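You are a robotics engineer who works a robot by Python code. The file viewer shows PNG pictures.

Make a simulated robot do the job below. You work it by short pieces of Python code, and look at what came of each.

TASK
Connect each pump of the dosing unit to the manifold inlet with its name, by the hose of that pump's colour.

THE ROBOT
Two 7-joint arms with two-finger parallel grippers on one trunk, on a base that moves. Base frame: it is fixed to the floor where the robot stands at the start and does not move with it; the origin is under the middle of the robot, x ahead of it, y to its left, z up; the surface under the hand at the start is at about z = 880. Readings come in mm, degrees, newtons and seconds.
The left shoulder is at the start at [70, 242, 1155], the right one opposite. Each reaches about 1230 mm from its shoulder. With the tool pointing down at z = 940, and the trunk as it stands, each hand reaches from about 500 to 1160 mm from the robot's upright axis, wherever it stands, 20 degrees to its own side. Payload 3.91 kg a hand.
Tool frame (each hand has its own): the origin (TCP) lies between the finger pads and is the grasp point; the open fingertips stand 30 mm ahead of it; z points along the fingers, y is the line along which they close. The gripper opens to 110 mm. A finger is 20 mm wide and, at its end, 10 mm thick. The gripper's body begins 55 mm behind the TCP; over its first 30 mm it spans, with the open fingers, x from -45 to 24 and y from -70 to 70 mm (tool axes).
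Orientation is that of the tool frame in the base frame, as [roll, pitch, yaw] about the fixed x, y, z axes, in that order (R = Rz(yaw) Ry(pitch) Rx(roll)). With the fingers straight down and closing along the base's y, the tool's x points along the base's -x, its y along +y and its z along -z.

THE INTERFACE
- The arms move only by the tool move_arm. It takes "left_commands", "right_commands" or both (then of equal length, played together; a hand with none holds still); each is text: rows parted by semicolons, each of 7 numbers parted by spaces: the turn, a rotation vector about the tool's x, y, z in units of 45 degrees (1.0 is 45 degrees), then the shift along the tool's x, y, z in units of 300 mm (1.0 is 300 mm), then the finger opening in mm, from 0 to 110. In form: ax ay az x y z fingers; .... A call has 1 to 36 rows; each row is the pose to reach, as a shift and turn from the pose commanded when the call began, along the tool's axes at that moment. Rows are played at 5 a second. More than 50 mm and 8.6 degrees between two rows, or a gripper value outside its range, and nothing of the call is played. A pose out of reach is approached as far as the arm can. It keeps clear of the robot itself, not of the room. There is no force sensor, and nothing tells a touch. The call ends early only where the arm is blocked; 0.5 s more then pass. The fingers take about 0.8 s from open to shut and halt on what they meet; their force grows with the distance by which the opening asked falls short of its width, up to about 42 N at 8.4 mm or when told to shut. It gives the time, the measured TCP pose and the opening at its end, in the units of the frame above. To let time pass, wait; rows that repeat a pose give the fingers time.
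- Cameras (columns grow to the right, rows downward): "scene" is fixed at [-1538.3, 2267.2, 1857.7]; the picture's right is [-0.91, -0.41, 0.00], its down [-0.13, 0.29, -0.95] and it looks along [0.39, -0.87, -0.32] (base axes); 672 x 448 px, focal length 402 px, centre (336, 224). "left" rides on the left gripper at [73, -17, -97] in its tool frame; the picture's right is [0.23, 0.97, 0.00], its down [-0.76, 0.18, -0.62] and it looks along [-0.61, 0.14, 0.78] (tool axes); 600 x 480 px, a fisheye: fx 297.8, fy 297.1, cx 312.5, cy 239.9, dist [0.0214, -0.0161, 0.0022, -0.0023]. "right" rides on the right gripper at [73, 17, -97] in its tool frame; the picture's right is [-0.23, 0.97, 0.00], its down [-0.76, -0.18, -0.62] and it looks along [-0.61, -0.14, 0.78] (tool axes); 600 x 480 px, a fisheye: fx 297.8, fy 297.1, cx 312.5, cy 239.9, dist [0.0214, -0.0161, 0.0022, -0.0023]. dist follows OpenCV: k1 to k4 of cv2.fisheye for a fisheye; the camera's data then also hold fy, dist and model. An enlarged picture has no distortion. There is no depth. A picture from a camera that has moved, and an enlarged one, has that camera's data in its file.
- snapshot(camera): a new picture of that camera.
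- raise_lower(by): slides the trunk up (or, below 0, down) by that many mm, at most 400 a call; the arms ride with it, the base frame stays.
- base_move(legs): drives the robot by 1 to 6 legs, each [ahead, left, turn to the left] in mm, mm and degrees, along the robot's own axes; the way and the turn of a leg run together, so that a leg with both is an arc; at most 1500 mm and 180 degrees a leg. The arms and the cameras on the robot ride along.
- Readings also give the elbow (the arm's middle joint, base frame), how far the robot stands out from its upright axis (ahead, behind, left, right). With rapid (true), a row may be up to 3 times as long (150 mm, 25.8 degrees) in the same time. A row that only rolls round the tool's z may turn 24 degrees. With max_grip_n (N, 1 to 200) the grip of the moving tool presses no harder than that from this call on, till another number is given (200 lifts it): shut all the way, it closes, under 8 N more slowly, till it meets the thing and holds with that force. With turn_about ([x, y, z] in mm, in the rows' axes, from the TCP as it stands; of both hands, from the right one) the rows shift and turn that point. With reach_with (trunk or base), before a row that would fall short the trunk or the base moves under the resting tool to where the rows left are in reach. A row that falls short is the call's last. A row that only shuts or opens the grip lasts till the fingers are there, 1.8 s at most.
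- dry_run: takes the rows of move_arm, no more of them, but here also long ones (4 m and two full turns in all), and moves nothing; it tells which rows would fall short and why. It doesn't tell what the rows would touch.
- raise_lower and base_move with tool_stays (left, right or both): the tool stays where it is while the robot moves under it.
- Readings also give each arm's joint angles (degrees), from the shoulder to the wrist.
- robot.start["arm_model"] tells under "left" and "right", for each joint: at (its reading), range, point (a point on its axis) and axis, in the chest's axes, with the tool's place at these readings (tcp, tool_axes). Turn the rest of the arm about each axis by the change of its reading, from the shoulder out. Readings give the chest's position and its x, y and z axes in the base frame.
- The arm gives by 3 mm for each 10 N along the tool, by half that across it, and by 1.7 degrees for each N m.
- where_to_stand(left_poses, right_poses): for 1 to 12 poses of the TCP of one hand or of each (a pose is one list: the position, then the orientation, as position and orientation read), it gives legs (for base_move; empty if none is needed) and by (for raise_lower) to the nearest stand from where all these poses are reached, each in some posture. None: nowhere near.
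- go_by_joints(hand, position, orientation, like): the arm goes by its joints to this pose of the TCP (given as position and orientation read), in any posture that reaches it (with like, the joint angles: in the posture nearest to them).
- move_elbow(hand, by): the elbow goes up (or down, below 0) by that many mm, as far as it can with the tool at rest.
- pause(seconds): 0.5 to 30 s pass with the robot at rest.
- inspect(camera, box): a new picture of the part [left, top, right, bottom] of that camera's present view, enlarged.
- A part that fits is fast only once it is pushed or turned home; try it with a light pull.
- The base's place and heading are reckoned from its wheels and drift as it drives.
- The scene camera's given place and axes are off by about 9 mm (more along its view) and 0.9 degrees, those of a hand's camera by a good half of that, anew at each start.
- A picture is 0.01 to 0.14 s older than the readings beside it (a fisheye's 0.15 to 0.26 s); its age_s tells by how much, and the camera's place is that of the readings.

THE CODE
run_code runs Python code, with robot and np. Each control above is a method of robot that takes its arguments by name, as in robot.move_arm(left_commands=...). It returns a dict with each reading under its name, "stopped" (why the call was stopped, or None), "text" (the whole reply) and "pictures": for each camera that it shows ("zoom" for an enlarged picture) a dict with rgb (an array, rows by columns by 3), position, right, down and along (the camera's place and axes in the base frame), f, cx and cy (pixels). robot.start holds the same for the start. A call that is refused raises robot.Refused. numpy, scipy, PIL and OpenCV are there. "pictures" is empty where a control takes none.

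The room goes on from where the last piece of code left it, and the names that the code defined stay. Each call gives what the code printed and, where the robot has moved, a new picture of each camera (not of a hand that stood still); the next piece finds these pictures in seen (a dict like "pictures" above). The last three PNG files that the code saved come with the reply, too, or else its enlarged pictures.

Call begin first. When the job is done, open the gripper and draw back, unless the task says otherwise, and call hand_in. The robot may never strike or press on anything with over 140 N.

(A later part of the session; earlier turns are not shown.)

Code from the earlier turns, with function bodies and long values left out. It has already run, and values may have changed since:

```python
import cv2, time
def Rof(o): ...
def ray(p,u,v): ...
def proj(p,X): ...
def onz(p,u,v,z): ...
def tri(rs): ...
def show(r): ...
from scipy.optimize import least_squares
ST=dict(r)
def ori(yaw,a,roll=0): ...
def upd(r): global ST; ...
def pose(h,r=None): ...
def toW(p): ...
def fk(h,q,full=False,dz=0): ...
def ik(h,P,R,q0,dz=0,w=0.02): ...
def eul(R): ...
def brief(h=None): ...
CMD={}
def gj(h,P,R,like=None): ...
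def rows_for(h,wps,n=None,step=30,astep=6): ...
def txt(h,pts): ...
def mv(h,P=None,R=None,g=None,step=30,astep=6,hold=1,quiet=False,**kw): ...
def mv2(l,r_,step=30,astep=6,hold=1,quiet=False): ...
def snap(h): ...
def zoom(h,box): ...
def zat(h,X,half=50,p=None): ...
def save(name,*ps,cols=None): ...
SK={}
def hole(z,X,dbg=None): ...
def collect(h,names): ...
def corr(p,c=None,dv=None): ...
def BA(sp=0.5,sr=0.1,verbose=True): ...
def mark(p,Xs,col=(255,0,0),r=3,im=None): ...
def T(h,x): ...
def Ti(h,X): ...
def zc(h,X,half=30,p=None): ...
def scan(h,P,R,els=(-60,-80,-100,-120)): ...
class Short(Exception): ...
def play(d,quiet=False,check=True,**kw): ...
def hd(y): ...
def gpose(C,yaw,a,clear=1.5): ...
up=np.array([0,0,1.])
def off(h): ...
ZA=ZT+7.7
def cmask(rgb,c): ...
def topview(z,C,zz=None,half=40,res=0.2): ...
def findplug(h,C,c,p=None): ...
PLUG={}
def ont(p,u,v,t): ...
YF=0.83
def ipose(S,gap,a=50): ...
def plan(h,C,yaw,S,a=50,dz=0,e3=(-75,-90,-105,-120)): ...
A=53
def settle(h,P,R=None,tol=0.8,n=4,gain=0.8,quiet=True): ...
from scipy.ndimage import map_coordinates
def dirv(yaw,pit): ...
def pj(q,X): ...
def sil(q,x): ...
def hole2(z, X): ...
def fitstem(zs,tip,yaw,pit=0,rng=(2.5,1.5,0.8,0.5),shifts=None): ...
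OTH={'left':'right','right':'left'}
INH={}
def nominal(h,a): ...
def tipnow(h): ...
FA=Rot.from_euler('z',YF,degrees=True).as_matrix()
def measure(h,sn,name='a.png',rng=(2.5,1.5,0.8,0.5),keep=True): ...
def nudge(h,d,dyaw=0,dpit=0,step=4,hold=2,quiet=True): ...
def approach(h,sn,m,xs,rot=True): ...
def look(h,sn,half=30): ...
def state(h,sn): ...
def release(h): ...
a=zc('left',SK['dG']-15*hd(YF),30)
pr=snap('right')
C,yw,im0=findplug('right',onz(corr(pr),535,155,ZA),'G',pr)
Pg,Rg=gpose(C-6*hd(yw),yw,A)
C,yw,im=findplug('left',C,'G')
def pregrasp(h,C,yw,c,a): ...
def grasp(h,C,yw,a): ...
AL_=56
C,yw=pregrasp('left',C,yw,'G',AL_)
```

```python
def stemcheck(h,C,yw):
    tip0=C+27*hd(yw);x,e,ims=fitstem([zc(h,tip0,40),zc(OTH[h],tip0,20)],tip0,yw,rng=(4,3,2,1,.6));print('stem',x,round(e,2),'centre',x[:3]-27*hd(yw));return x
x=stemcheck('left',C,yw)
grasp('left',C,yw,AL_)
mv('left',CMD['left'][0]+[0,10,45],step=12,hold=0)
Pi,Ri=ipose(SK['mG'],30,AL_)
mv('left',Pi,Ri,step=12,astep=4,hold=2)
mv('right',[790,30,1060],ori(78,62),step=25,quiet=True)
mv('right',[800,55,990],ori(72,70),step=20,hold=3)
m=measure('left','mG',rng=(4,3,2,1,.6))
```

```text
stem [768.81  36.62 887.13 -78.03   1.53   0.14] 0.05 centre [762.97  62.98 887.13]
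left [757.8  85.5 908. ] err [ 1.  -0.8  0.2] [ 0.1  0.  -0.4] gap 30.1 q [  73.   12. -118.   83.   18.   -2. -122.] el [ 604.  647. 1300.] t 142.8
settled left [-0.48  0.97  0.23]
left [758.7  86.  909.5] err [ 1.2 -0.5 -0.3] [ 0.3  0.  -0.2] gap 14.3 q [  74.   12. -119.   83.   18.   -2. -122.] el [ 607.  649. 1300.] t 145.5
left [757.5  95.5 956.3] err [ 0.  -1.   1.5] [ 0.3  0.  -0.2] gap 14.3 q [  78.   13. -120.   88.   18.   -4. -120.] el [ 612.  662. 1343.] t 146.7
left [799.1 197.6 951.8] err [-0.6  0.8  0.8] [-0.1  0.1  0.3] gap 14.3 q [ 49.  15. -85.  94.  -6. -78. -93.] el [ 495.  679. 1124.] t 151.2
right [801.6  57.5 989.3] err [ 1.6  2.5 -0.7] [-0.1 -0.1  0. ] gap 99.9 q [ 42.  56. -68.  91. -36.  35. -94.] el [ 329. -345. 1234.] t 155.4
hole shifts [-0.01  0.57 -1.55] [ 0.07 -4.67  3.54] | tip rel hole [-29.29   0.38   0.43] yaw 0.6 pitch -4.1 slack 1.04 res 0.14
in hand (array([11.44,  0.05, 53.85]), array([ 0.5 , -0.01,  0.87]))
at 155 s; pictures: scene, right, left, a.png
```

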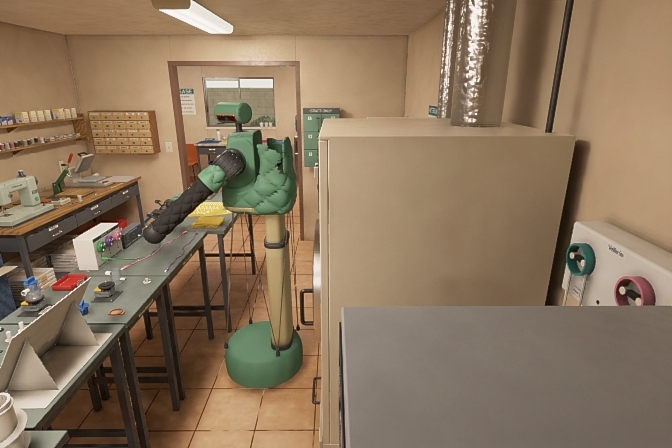

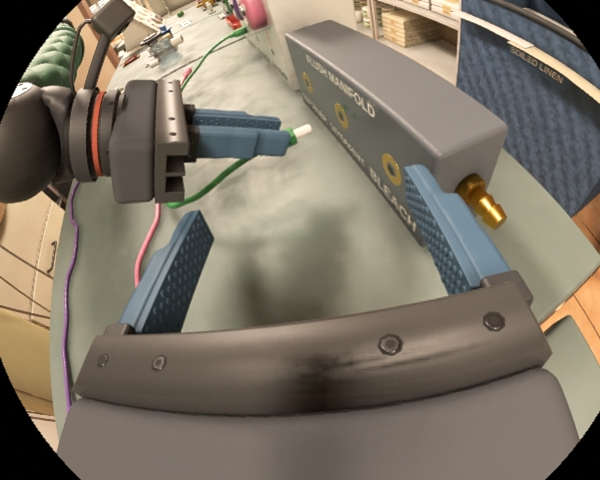

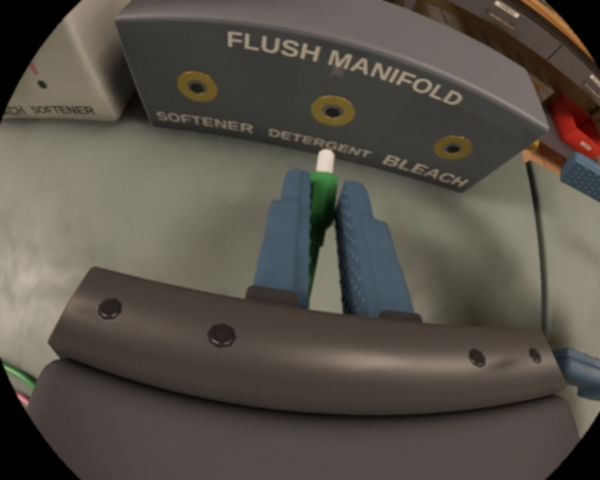

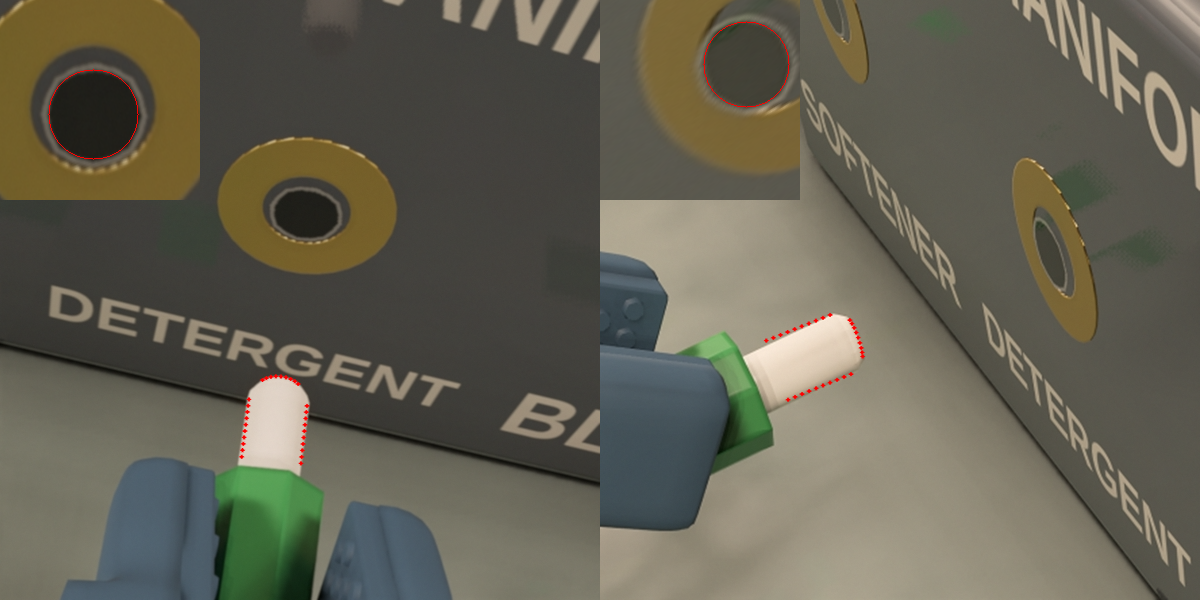

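```python
m=measure('left','mG')
m=approach('left','mG',m,[-16,-8,-3.5])
```

```text
hole shifts [-0.01  0.59 -1.52] [ 0.07 -4.69  3.54] | tip rel hole [-29.3    0.42   0.45] yaw 0.9 pitch -4.1 slack 1.05 res 0.12
in hand (array([11.47, -0.01, 53.81]), array([ 0.5 , -0.02,  0.87]))
hole shifts [-0.02  1.11  0.38] [ 0.04 -3.    1.25] | tip rel hole [-16.6   -0.74  -0.92] yaw -0.2 pitch 3.0 slack 0.39 res 0.10
in hand (array([14.39,  0.26, 50.88]), array([ 0.55, -0.01,  0.84]))
hole shifts [-0.02  1.06 -0.06] [ 0.04 -2.84  1.14] | tip rel hole [-7.19 -0.57  0.22] yaw 0.3 pitch 5.0 slack 0.23 res 0.08
in hand (array([13.57, -1.51, 53.  ]), array([ 0.57, -0.02,  0.82]))
hole shifts [-0.02  1.06 -0.61] [ 0.04 -2.59  1.11] | tip rel hole [-4.32  0.27  0.59] yaw 0.6 pitch 5.5 slack 0.19 res 0.08
in hand (array([12.92,  0.02, 52.23]), array([ 0.58, -0.02,  0.82]))
at 159 s; pictures: scene, left, a.png, b.png, c.png
```

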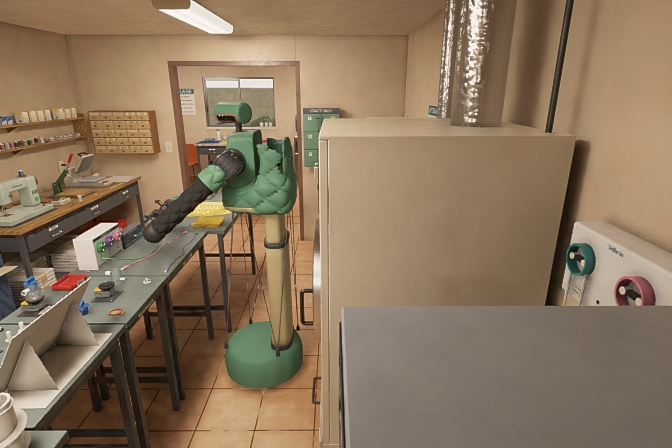

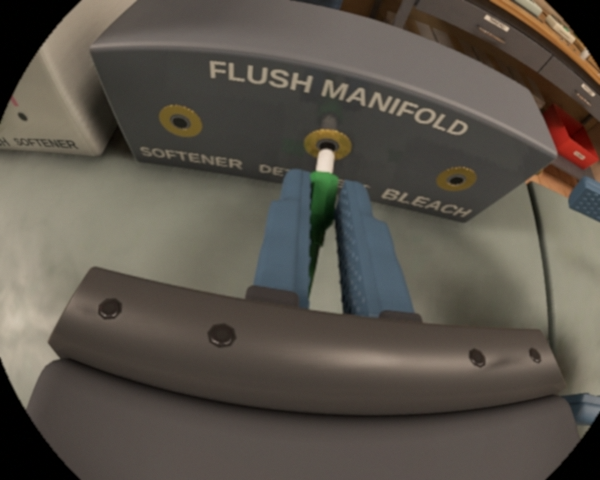

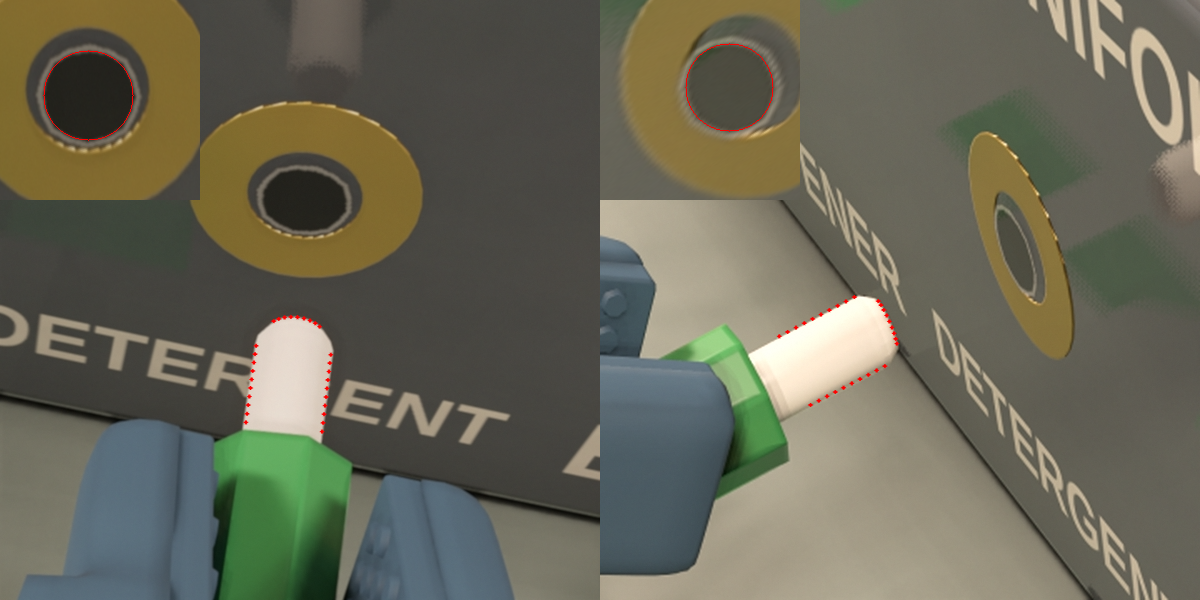

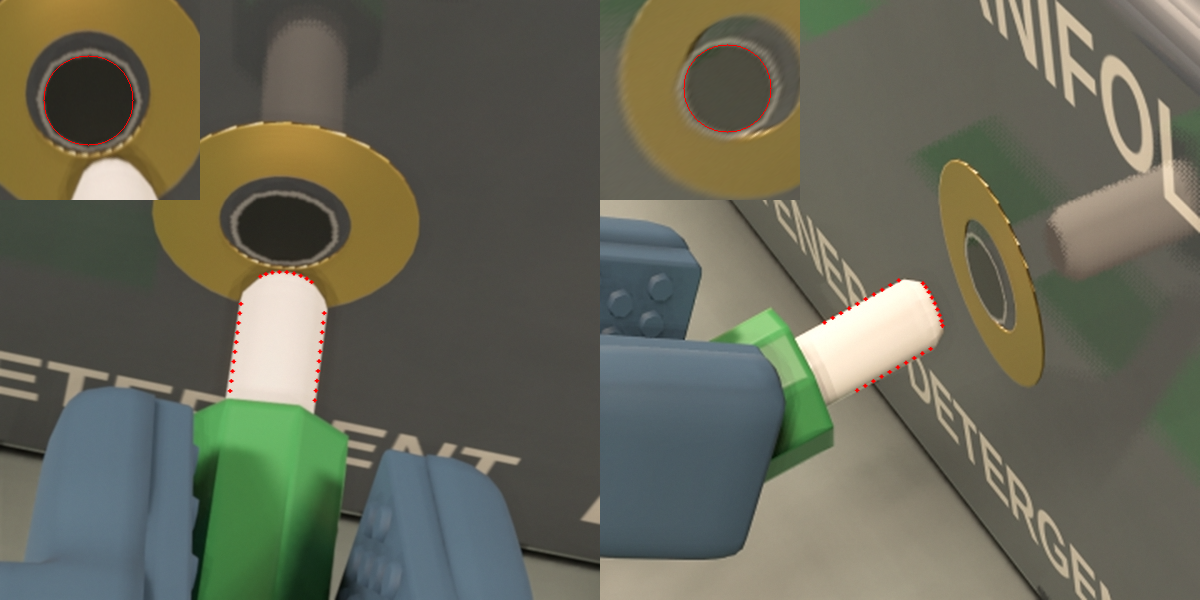

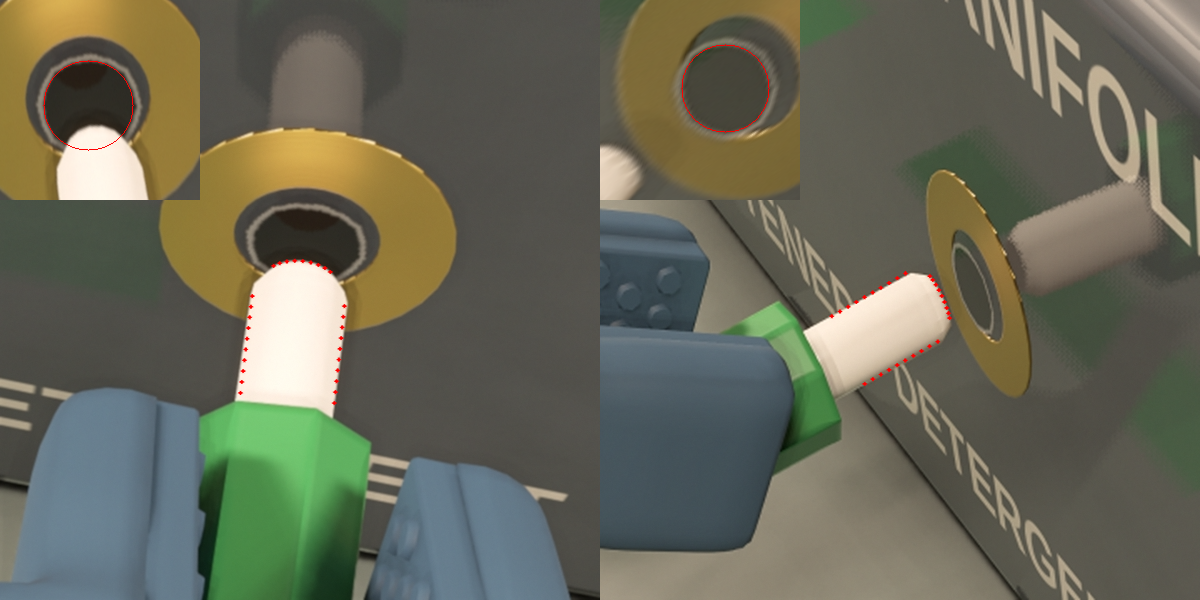

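```python
def fitstem(zs,tip,yaw,pit=0,rng=(2.5,1.5,0.8,0.5),shifts=None):
    qs=[corr(z) for z in zs];x=np.r_[tip,yaw,pit,0,0,0].astype(float)
    if shifts is not None:
        for q,sft in zip(qs,shifts): q['position']=q['position']-sft
    ep=np.cross(qs[0]['position']-tip,qs[1]['position']-tip);ep/=np.linalg.norm(ep)
    def sl(i,y): 
        y=y.copy();y[:3]+=ep*y[5]*(0.5 if i else -0.5);U,N=sil(qs[i],y)
        U[:20]+=N[:20]*y[6+i]*qs[i]['f']/((y[:3]-qs[i]['position'])@qs[i]['along']);return U,N
    G=[cv2.GaussianBlur(z['rgb'].astype(np.float32),(0,0),1.2) for z in zs]
    for rg in rng:
        tg=[]
        for ci,(q,g) in enumerate(zip(qs,G)):
            U,N=sl(ci,x);sc=q['f']/((x[:3]-q['position'])@q['along']);k=np.arange(-rg*sc,rg*sc,.25)
            pts=U[:,None]+k[None,:,None]*N[:,None]
            v=np.stack([map_coordinates(g[...,c],[pts[...,1]-.5,pts[...,0]-.5],order=3,mode='nearest') for c in range(3)],-1)
            gr=np.maximum(-np.gradient(v.mean(2),axis=1),0)*np.exp(-.25*(k/(rg*sc))**2);i=gr.argmax(1)
            tg.append((pts[np.arange(len(U)),i],N,sc,np.clip(gr.max(1)/1,0.05,1)))
        def res(y): return np.r_[np.concatenate([((sl(i,y)[0]-t[0])*t[1]).sum(1)/t[2]*t[3] for i,t in enumerate(tg)]),0.05*y[5],0.3*y[6:8],0.003*(y[3]-yaw),0.003*(y[4]-pit)]
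        o=least_squares(res,x,loss='cauchy',f_scale=0.15*max(rg,1));x=o.x
    ims=[]
    for i,z in enumerate(zs):
        im=z['rgb'].copy()
        for u in sl(i,x)[0]: cv2.circle(im,(int((u[0]-.5)*16),int((u[1]-.5)*16)),24,(255,0,0),-1,cv2.LINE_AA,4)
        ims.append(im)
    return x,np.median(np.abs(o.fun)),ims
m=measure('left','mG')
nudge('left',[-3,0,0],dpit=-m[2],dyaw=-m[1]);m=measure('left','mG')
m=approach('left','mG',m,[-3.5],rot=False)
```

```text
hole shifts [-0.02  1.11 -0.59] [ 0.04 -2.57  1.13] | tip rel hole [-4.29  0.17  0.51] yaw -0.8 pitch 4.7 slack 0.20 res 0.01
in hand (array([12.89,  0.07, 52.27]), array([0.57, 0.  , 0.82]))
hole shifts [-0.02  1.06  1.39] [ 0.04 -2.91  1.11] | tip rel hole [-8.16 -0.1   0.89] yaw 0.0 pitch -0.2 slack 0.29 res 0.01
in hand (array([13.6 ,  0.1 , 50.75]), array([0.56, 0.  , 0.83]))
hole shifts [ 0.   -0.   -2.29] [ 0.04 -2.54  1.1 ] | tip rel hole [-2.91  0.58  1.58] yaw -0.1 pitch 0.0 slack 0.86 res 0.01
in hand (array([11.86,  0.53, 52.78]), array([0.57, 0.  , 0.82]))
at 160 s; pictures: scene, left, a.png
```

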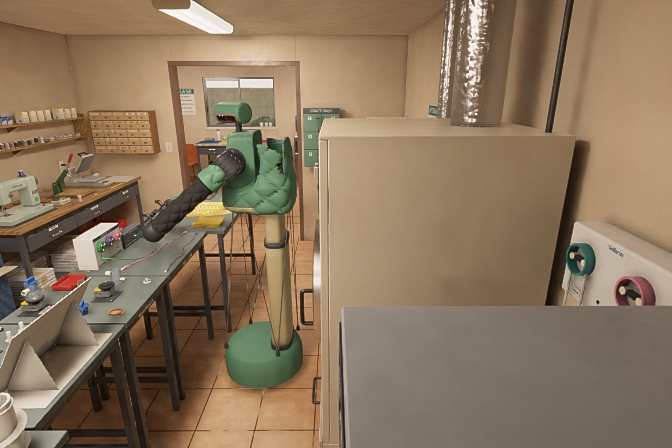

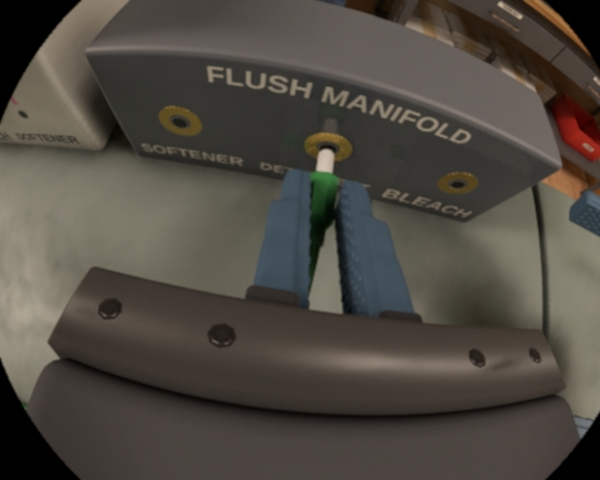

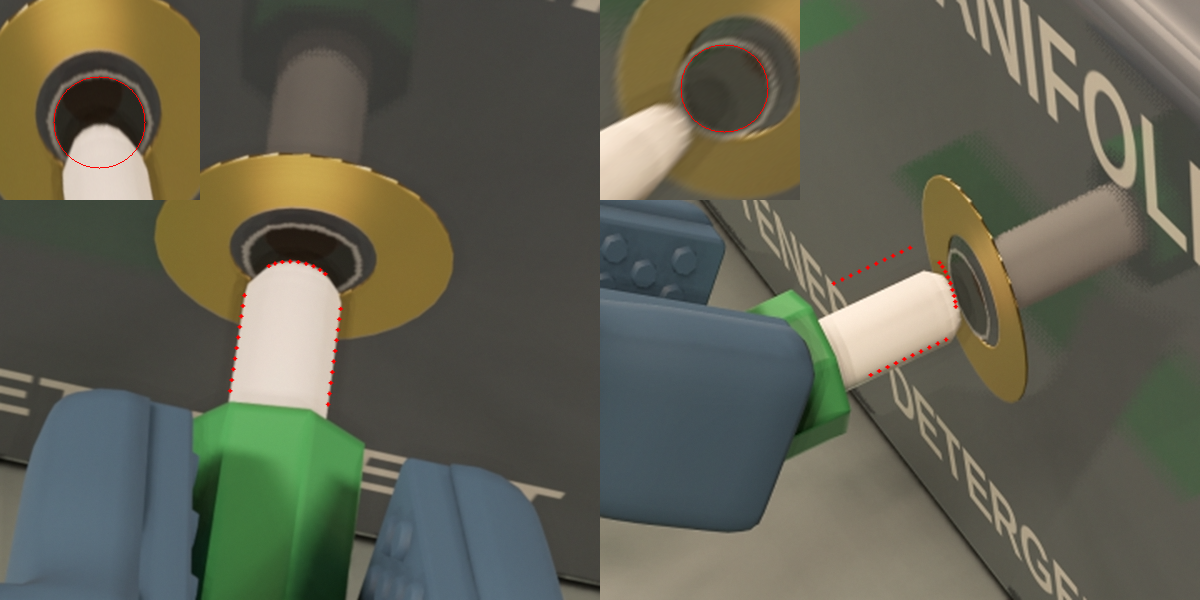

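```python
def measure(h,sn,name='a.png',rng=(2.5,1.5,0.8,0.5),keep=True,guess=None):
    S=SK[sn];tip,d=tipnow(h);mid=(S+tip-12*d)/2;zs=[];sh=[];hi=[]
    for c in(h,OTH[h]):
        p=snap(c);dist=np.linalg.norm(mid-p['position']);z=zc(c,mid,max(22,(np.linalg.norm(S-tip)/2+22)*300/dist),p);zs.append(z)
        s_,im=hole2(z,S);sh.append(np.zeros(3) if s_ is None else s_);hi.append(im)
    best=None
    for t0 in([tip-sh[0],tip]+([S+FA@np.array(guess,float)] if guess is not None else [])):
        x,e,ims=fitstem(zs,t0,np.degrees(np.arctan2(d[1],d[0])),np.degrees(np.arcsin(d[2])),rng=rng,shifts=sh)
        sc=e*5+abs(x[6])+abs(x[7])+.1*abs(x[5])
        if best is None or sc<best[0]: best=(sc,x,e,ims)
    sc,x,e,ims=best
    rel=FA.T@(x[:3]-S);print('hole shifts',sh[0],sh[1],'| tip rel hole',rel,'yaw %.1f pitch %.1f slack %.2f res %.2f'%(x[3]-YF,x[4],x[5],e),'dr',x[6:8])
    if keep:
        P,R=pose(h);INH[h]=(R.T@(x[:3]+sh[0]-P),R.T@dirv(*x[3:5]))
    for im,k in zip(ims,hi): im[:200,:200]=k
    save(name,*ims);return rel,x[3]-YF,x[4]
def approach(h,sn,m,xs,rot=True):
    for i,xx in enumerate(xs):
        rel,yw,pt=m
        nudge(h,[xx-rel[0],-rel[1]*.9,-rel[2]*.9],-yw if(rot and i==0) else 0,-pt if(rot and i==0) else 0)
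        m=measure(h,sn,name='abc'[i%3]+'.png',guess=[xx,0,0])
    return m
m=measure('left','mG',guess=[-3,0,0])
```

```text
hole shifts [-0.    0.01 -2.26] [ 0.04 -2.56  1.09] | tip rel hole [-2.43  0.39  0.27] yaw 0.0 pitch -0.1 slack 0.16 res 0.01 dr [ 0.22 -0.19]
at 160 s; pictures: a.png
```

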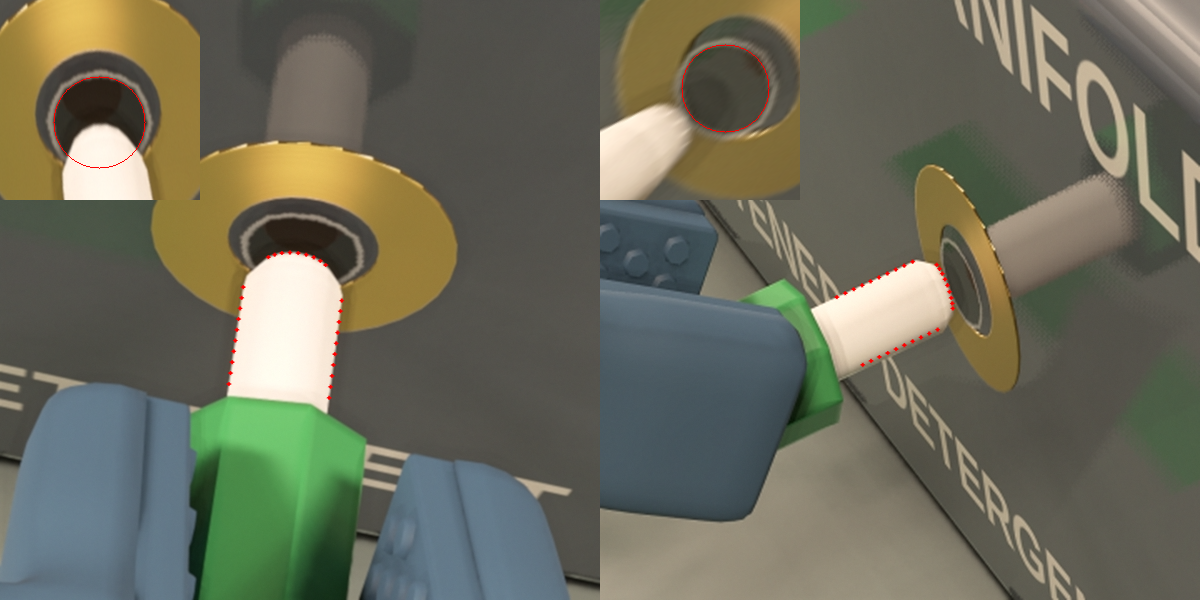

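```python
def lag(h): return (FA.T@(CMD[h][0]-pose(h)[0]))[0]
def push(h,sn,m,more=(4,4,3,2.5,2.5)):
    rel=m[0]
    nudge(h,[-rel[0]+3,-rel[1]*.8,-rel[2]*.8],step=1.5,hold=1);state(h,sn)
    nudge(h,[4.5,0,0],step=1.5,hold=1);state(h,sn);v1=look(h,sn);save('a.png',*v1)
    if lag(h)>4: print('early lag');return
    for k in more:
        nudge(h,[k,0,0],step=1.5,hold=1);state(h,sn)
        if lag(h)>8.5: break
    save('b.png',*look(h,sn))
push('left','mG',m)
```

```text
tip by readings [ 0.77 -0.48 -4.29] lag [2.89 0.72 1.45] gap 14.3
tip by readings [ 5.33 -0.65 -2.59] lag [ 2.82  0.9  -0.25] gap 14.3
tip by readings [10.66 -0.32 -2.26] lag [ 1.42  0.48 -0.75] gap 14.3
tip by readings [11.47 -0.08 -1.86] lag [ 4.61  0.42 -1.15] gap 14.3
tip by readings [14.61 -0.37 -2.15] lag [ 4.43  0.71 -0.95] gap 14.3
tip by readings [15.92 -0.25 -2.54] lag [ 5.59  0.69 -0.65] gap 14.3
tip by readings [15.99 -0.34 -2.59] lag [ 7.87  0.68 -0.95] gap 14.3
at 167 s; pictures: scene, left, a.png, b.png
```

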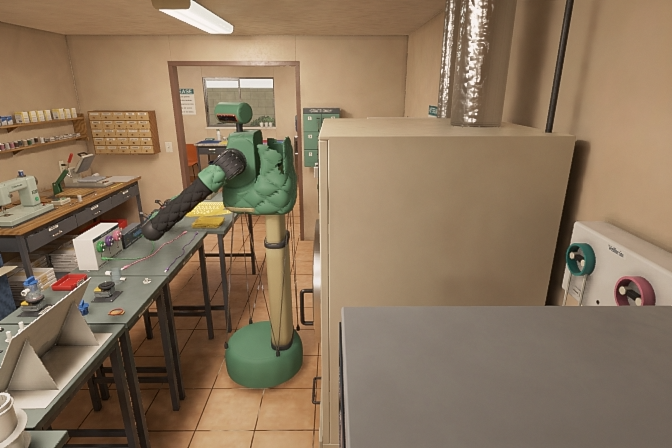

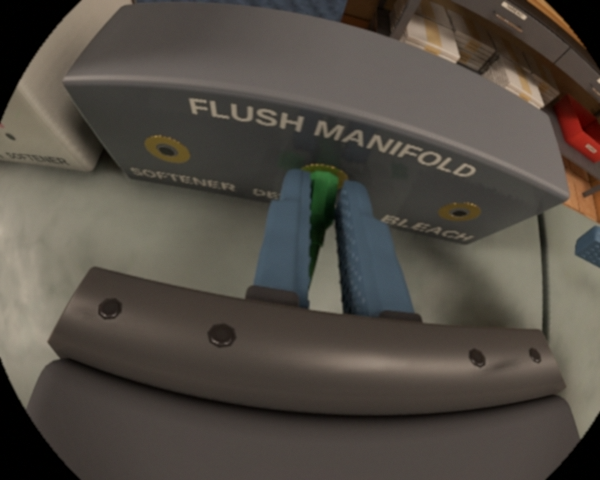

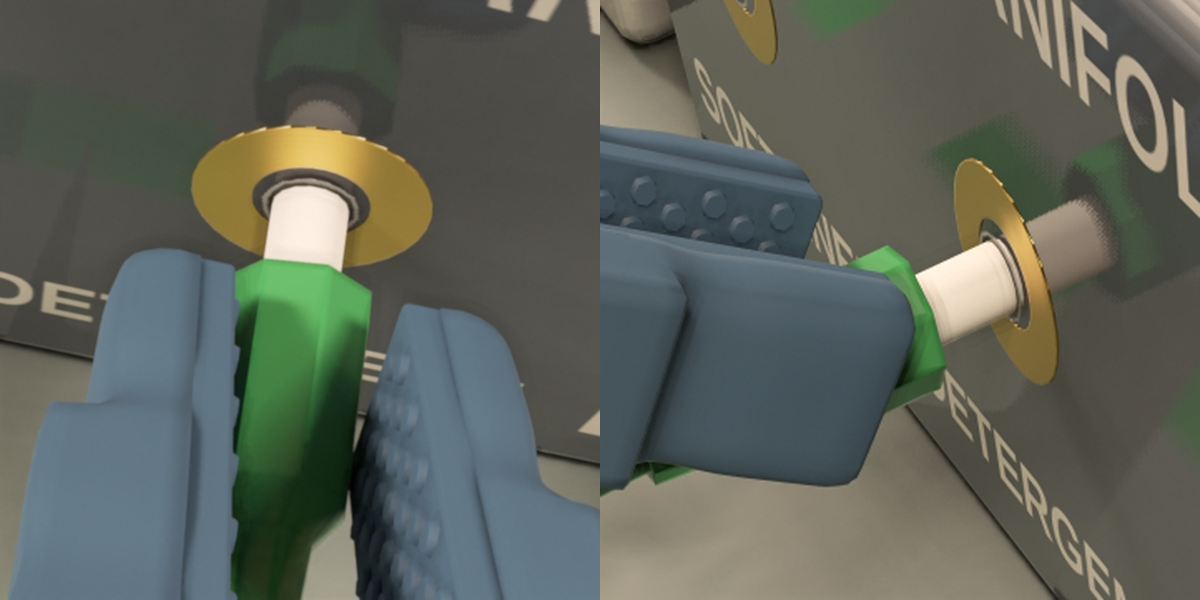

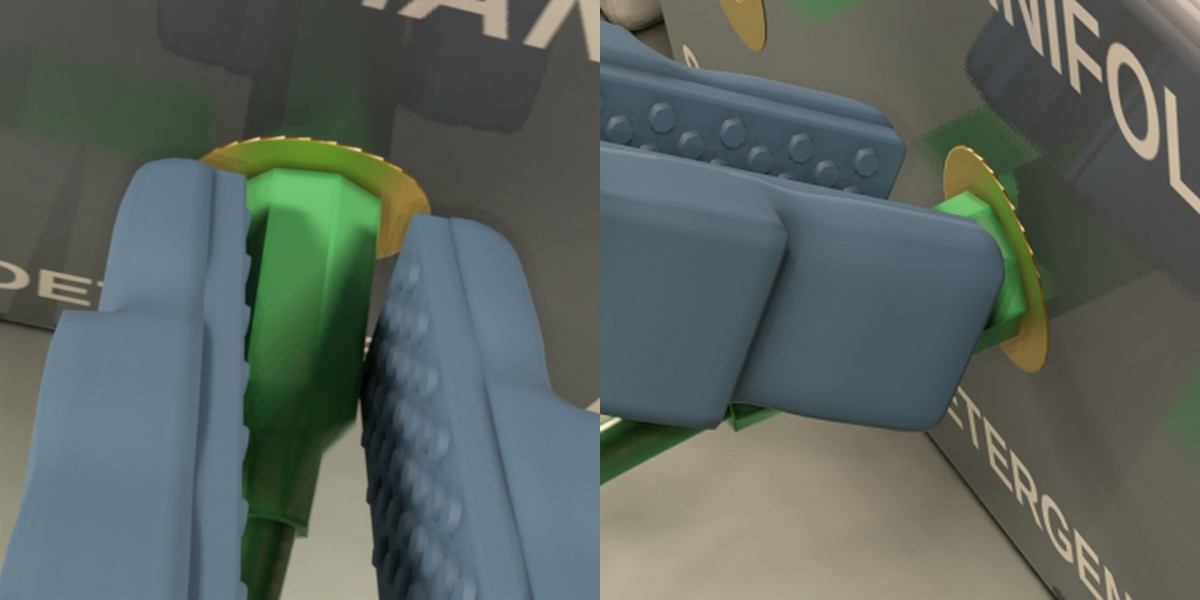

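```python
def tug(h,sn):
    x0=(FA.T@pose(h)[0])[0]
    nudge(h,[-lag(h),0,0],step=2,hold=1)
    nudge(h,[-3.5,0,0],step=1.5,hold=2);state(h,sn);d=(FA.T@pose(h)[0])[0]-x0
    save('a.png',*look(h,sn));print('moved under pull',round(d,2))
    nudge(h,[5.5,0,0],step=2,hold=1);state(h,sn)
    return d>-1.2
if tug('left','mG'):
    release('left')
    save('b.png',zc('right',SK['mG']-15*hd(YF),30))
    mv('left',[640,330,1170],ori(0,48),g=100,hold=2)
```

```text
tip by readings [15.87 -0.22 -2.5 ] lag [-3.05  0.47 -0.25] gap 14.3
moved under pull -0.45
tip by readings [15.93 -0.26 -2.48] lag [ 2.32  0.42 -0.45] gap 14.3
left [ 787.6  196.8 1022.6] err [-0.7 -0.6  2. ] [0.1 0.1 0.3] gap 34.7 q [ 51.  16. -83. 100.  -3. -84. -96.] el [ 511.  684. 1141.] t 174.0
left [ 637.3  329.4 1168.2] err [-2.7 -0.6 -1.8] [-0.  -0.3 -0.1] gap 99.6 q [  52.   31.  -76.  133.   11. -102. -100.] el [ 478.  818. 1183.] t 176.7
at 177 s; pictures: scene, left, a.png, b.png
```

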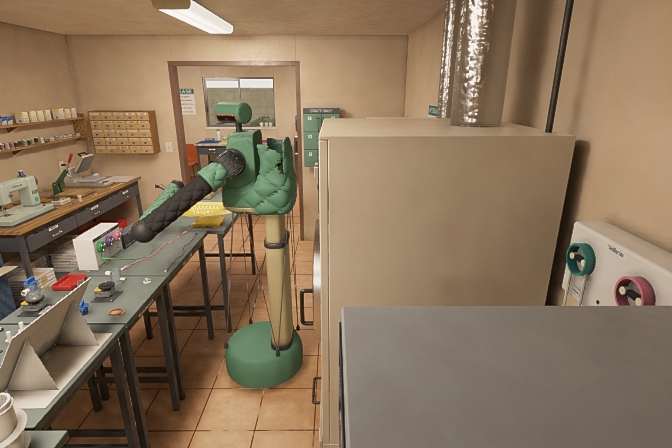

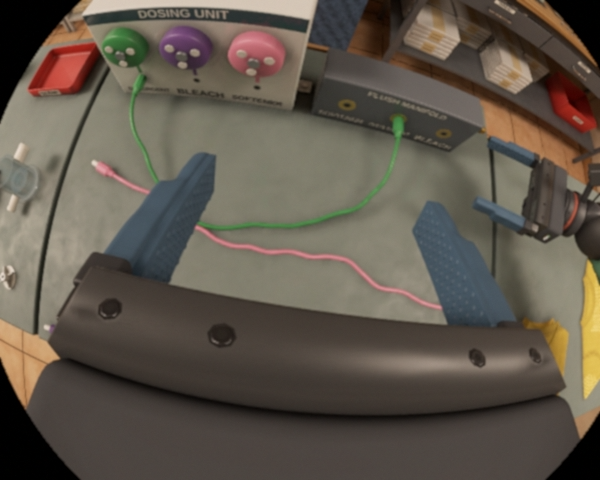

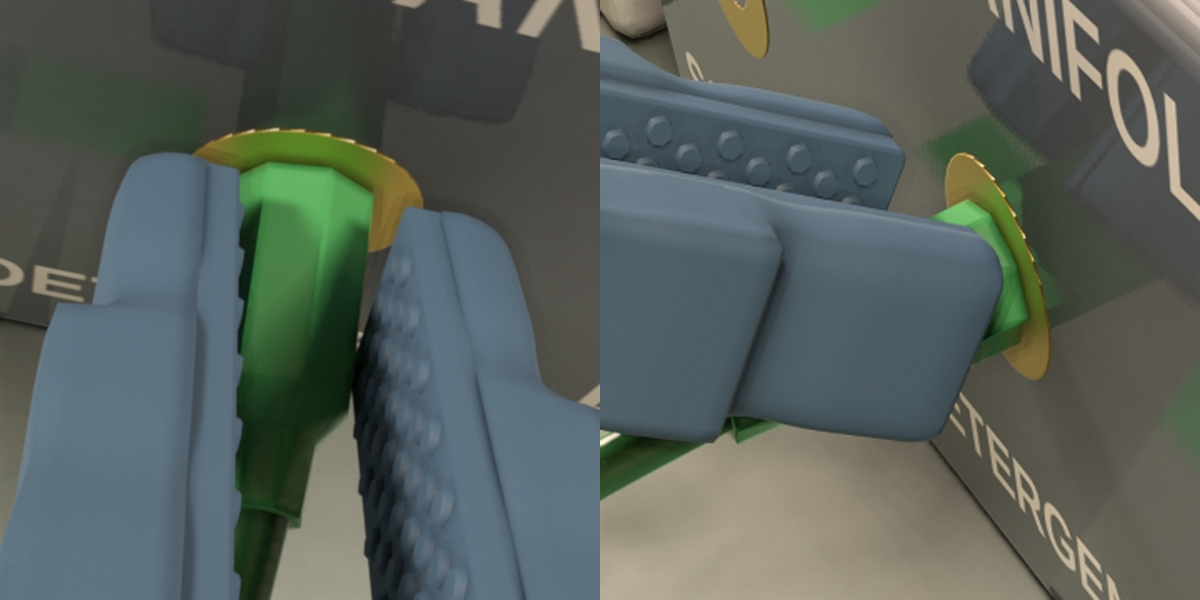

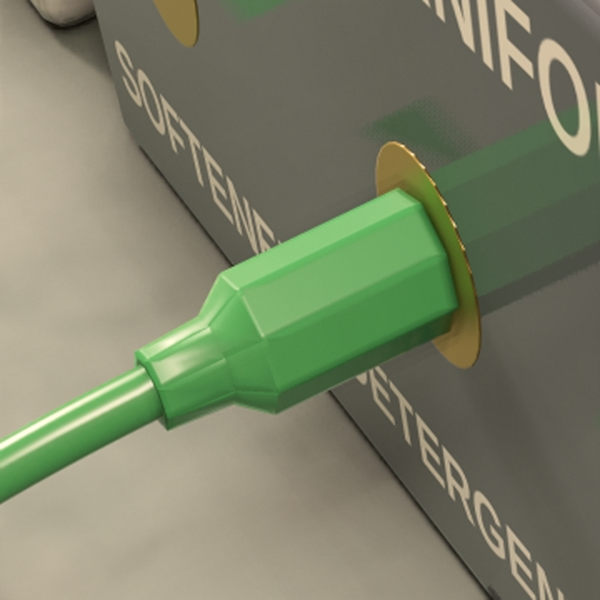

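```python
plan('left',*PLUG['KR'],SK['mK'],a=55,e3=(-105,-120,-135))
mv('left',[600,400,1170],ori(0,45),hold=2)
pl=snap('left');save('a.png',zc('left',[690,450,885],110,pl))
```

```text
-105 ins [  62.   22. -100.   94.    4.  -72.  -81.] 0.0 [ 549.  730. 1227.] | mid [   4.  -35. -101.] [   8.  -13. -113.] | pick [  78.    5. -128.   88.    3.    9. -114.] 0.0 [ 620.  586. 1335.] maxerr 0.0
-105 ins [  87.    9. -134.   94. -162.   66.  129.] 0.0 [ 631.  625. 1415.] | mid [-158.   44.   21.] [-143.   17.   29.] | pick [ 56.  14. -98.  88. -81.  28. -51.] 0.0 [ 537.  663. 1174.] maxerr 46.0
-120 ins [  67.   21. -107.   94.    6.  -71.  -76.] 0.0 [ 570.  721. 1262.] | mid [ -4. -35. -82.] [-10. -13. -90.] | pick [  75.    7. -124.   88.  -17.   10.  -97.] 0.0 [ 614.  600. 1317.] maxerr 0.0
-120 ins [  87.    9. -134.   94. -162.   66.  129.] 0.0 [ 631.  625. 1415.] | mid [-159.   42.   27.] [-154.   15.   44.] | pick [  80.    3. -131.   88. -154.  -10.   46.] 0.0 [ 626.  568. 1356.] maxerr 46.0
-135 ins [  72.   19. -113.   94.    9.  -71.  -71.] 0.0 [ 587.  708. 1296.] | mid [-11. -36. -63.] [-28. -15. -66.] | pick [  73.    9. -120.   88.  -37.   11.  -80.] 0.0 [ 606.  615. 1295.] maxerr 0.0
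-135 ins [  87.    9. -134.   94. -162.   66.  129.] 0.0 [ 631.  625. 1415.] | mid [-161.   41.   33.] [-162.   14.   55.] | pick [  79.    4. -130.   88. -162.  -10.   53.] 0.0 [ 624.  575. 1349.] maxerr 46.0
left [ 598.6  400.6 1170.6] err [-1.4  0.6  0.6] [ 0.1 -0.3 -0.1] gap 99.6 q [  50.   40.  -74.  140.   15. -101.  -99.] el [ 433.  896. 1199.] t 178.0
at 178 s; pictures: scene, left, a.png
```

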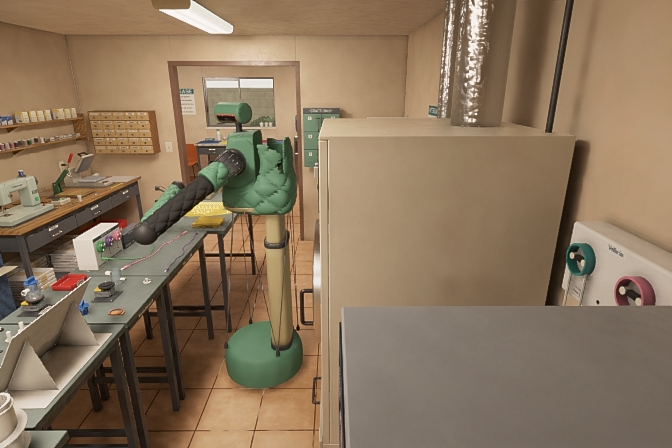

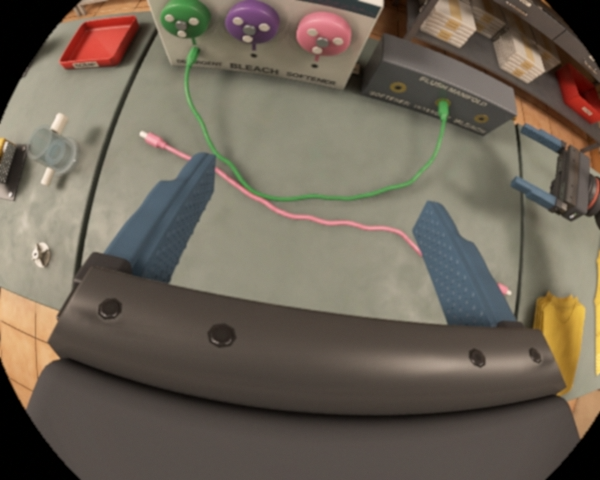

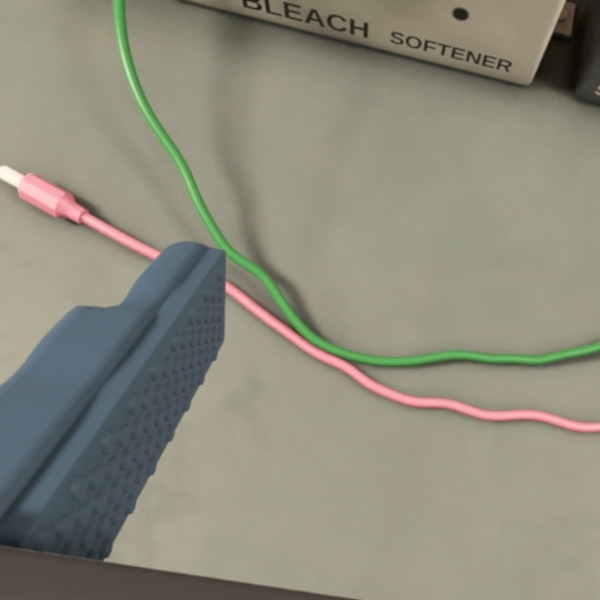

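```python
mv('right',[760,-90,1080],ori(95,58),hold=1)
gj('left',[690,330,1130],ori(-40,55),like=[84,44,-112,124,10,-43,-100])
C,yw=PLUG['KR'];AL_=55
Pg,Rg=gpose(C-6*hd(yw),yw,AL_)
mv('left',Pg-30*hd(yw)+90*up,Rg,g=60,hold=2,astep=5)
C,yw,im=findplug('left',C,'K');print(C,yw)
C,yw=pregrasp('left',C,yw,'K',AL_)
x=stemcheck('left',C,yw)
```

```text
right [ 761.5  -93.4 1078.1] err [ 1.5 -3.4 -1.9] [ 0.1  0.1 -0.1] gap 99.9 q [ 53.  66. -72.  88. -43.  67. -95.] el [ 309. -398. 1328.] t 179.9
left [ 690.   330.4 1129.6] z [ 0.63 -0.52 -0.57] y [-0.64 -0.77 -0.  ] gap 99.6 q [82.1, 41.8, -110.8, 126.6, 10.8, -47.3, -99.6] el [ 513.  906. 1402.]
t 182.7 stopped None
left [ 614.9   76.9 1001.1] err [-1.2  0.   1.7] [-0.1  0.1 -0. ] gap 59.4 q [  87.    9. -128.   99.    8.    7. -114.] el [ 636.  626. 1425.] t 185.9
[603.11  27.39 890.2 ] -102.15140783059786
left [607.5  49.6 944.1] err [-0.4  0.1 -0.3] [-0.  -0.1  0.2] gap 29.4 q [  81.    6. -128.   94.    6.    6. -115.] el [ 628.  600. 1363.] t 187.3
left [607.7  50.2 917.9] err [-0.5  0.8  0.5] [-0.  -0.1  0.2] gap 29.4 q [  79.    6. -128.   91.    5.    7. -115.] el [ 623.  598. 1347.] t 188.5
[604.17  25.95 890.2 ] -102.14707513435127
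stem [ 598.26   -0.7   888.58 -102.7    -1.22    0.74    0.16   -0.91] 0.01 centre [603.94  25.7  888.58]
at 189 s; pictures: scene, right, left, a.png
```

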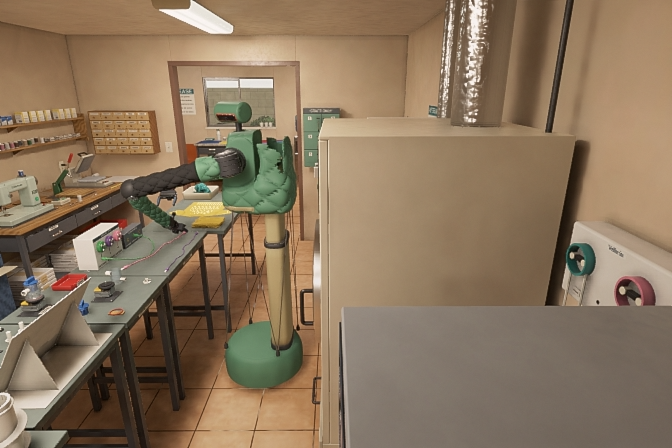

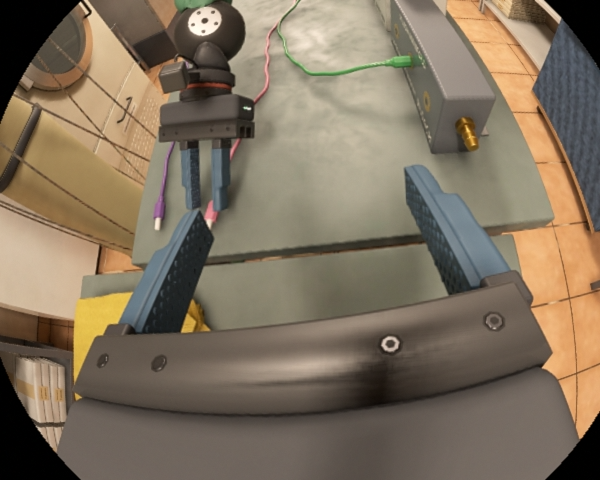

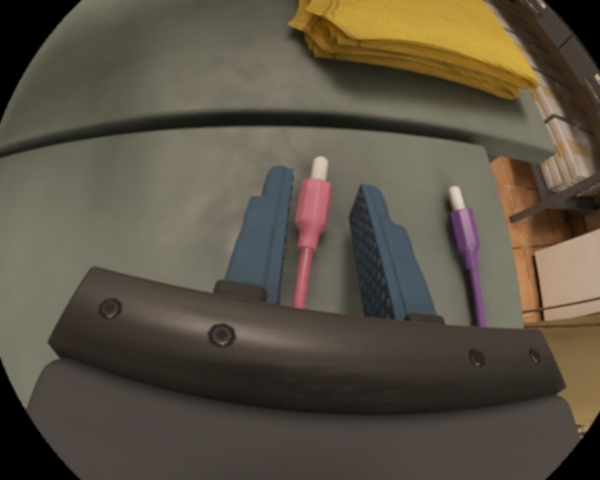

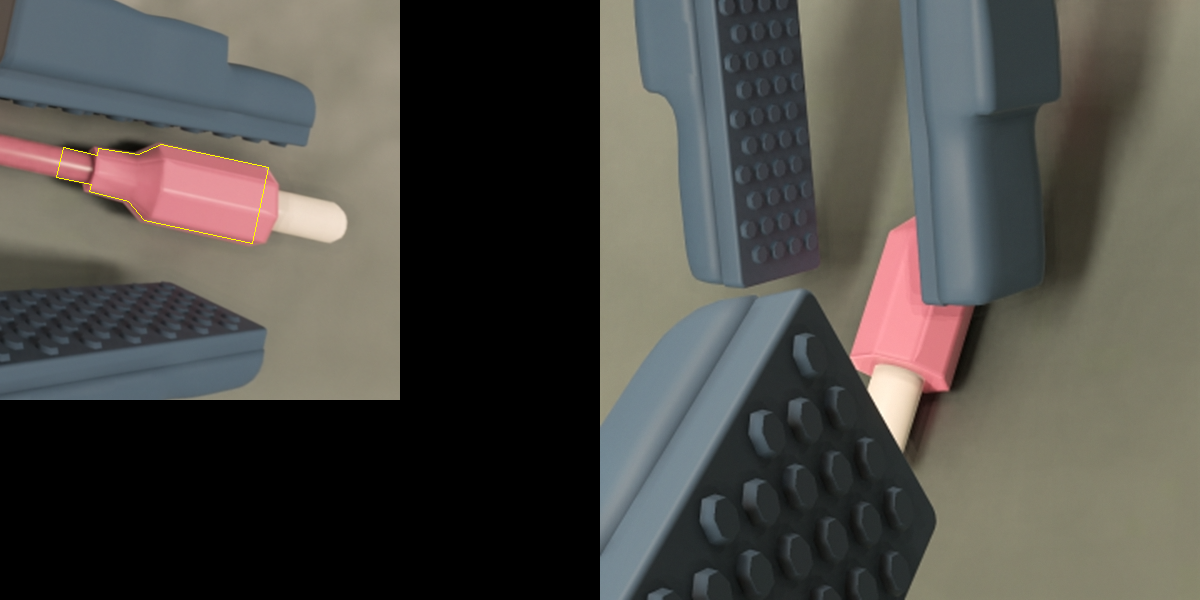

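```python
grasp('left',C,yw,AL_)
assert 12.5<ST['left_finger_gap']<16
mv('left',CMD['left'][0]+[10,20,70],step=12,hold=0)
Pi,Ri=ipose(SK['mK'],30,AL_)
mv('left',[700,190,1000],ori(-55,AL_),step=14,astep=4,hold=0)
mv('left',Pi+[-15,0,35],Ri,step=14,astep=4,hold=0)
mv('left',Pi,Ri,step=10,hold=2)
mv('right',[790,90,1060],ori(78,62),step=25,quiet=True)
mv('right',[795,135,1000],ori(72,70),step=20,hold=3)
m=measure('left','mK',rng=(4,3,2,1,.6),guess=[-30,0,0])
```

```text
left [609.2  44.7 908.8] err [-0.1 -2.  -0.1] [-0.  -0.1  0.2] gap 29.4 q [  78.    5. -128.   90.    9.    7. -119.] el [ 621.  589. 1342.] t 189.5
settled left [ 0.31  0.12 -0.4 ]
left [609.1  47.6 909.1] err [ 0.6 -0.8  0.5] [ 0.2 -0.1  0.2] gap 14.3 q [  78.    6. -128.   90.    9.    7. -119.] el [ 621.  592. 1340.] t 192.2
left [617.1  69.  979.4] err [-1.4  0.6  0.8] [ 0.2 -0.1  0. ] gap 14.3 q [  85.    8. -128.   97.    9.    6. -116.] el [ 632.  618. 1404.] t 194.0
left [ 701.2  190.3 1000. ] err [1.2 0.3 0. ] [ 0.2 -0.1 -0.2] gap 14.3 q [  71.   27. -110.  109.    7.  -34. -108.] el [ 562.  785. 1298.] t 196.8
left [783.8 276.4 987.3] err [-0.  -0.4  0.9] [-0.1  0.1  0. ] gap 14.1 q [ 60.  24. -96. 104.   2. -80. -85.] el [ 532.  760. 1213.] t 200.1
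left [799.3 276.4 950.6] err [ 0.5 -0.4 -0.8] [-0.1  0.1  0.1] gap 14.1 q [ 58.  23. -96.  99.   0. -76. -84.] el [ 528.  748. 1196.] t 201.3
right [ 795.   135.7 1000.5] err [0.  0.7 0.5] [-0.2  0.1 -0.3] gap 99.9 q [ 44.  53. -70.  96. -44.  29. -85.] el [ 353. -329. 1220.] t 205.1
hole shifts [-0.    0.15 -1.42] [ 0.02 -1.54  0.45] | tip rel hole [-30.93  -1.51   1.22] yaw -0.8 pitch 0.3 slack 0.70 res 0.01 dr [ 0.18 -0.17]
at 205 s; pictures: scene, right, left, a.png
```

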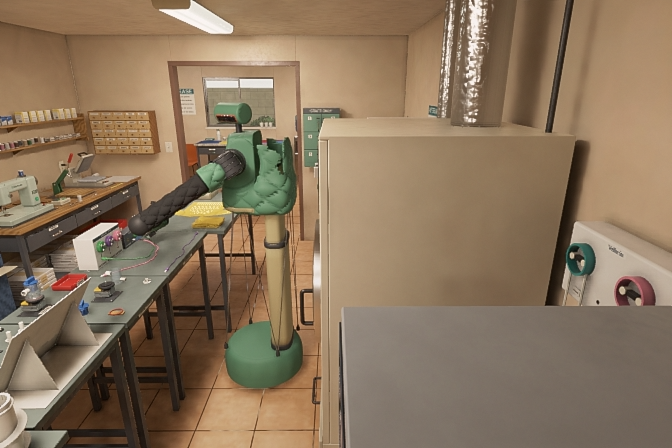

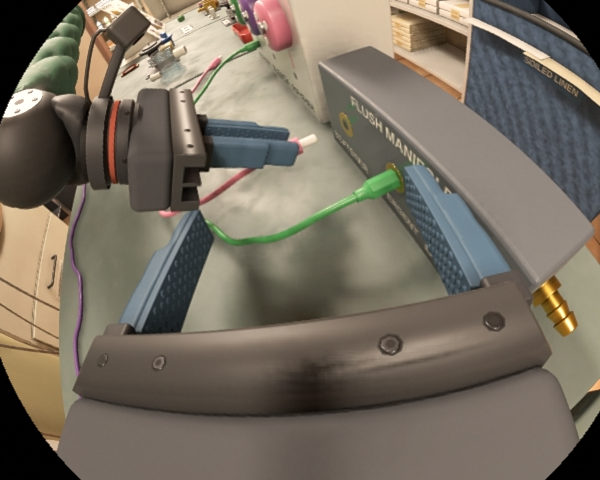

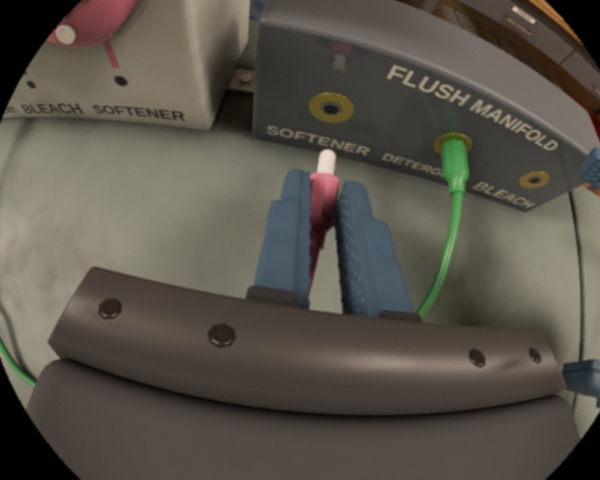

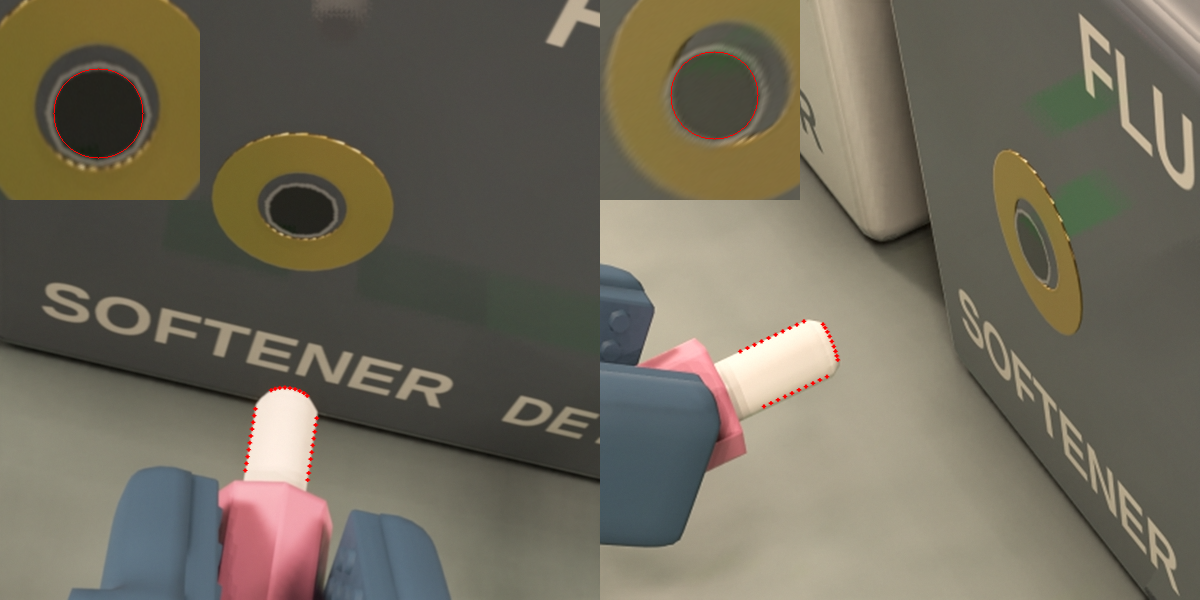

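```python
m=approach('left','mK',m,[-15,-8,-3.5])
```

```text
hole shifts [ 0.   -0.06 -0.68] [ 0.02 -1.34  0.93] | tip rel hole [-15.5    0.15   0.03] yaw 0.2 pitch 0.2 slack 0.45 res 0.00 dr [ 0.21 -0.15]
hole shifts [-0.    0.19  1.43] [ 0.01 -0.71  0.83] | tip rel hole [-7.83  0.29 -1.63] yaw 0.3 pitch 0.0 slack 0.14 res 0.01 dr [ 0.1 -0.1]
hole shifts [-0.01  0.68  1.57] [ 0.01 -0.84  0.79] | tip rel hole [-4.25  0.53  1.03] yaw 0.2 pitch 0.2 slack 0.06 res 0.01 dr [ 0.13 -0.1 ]
at 208 s; pictures: scene, left, a.png, b.png, c.png
```

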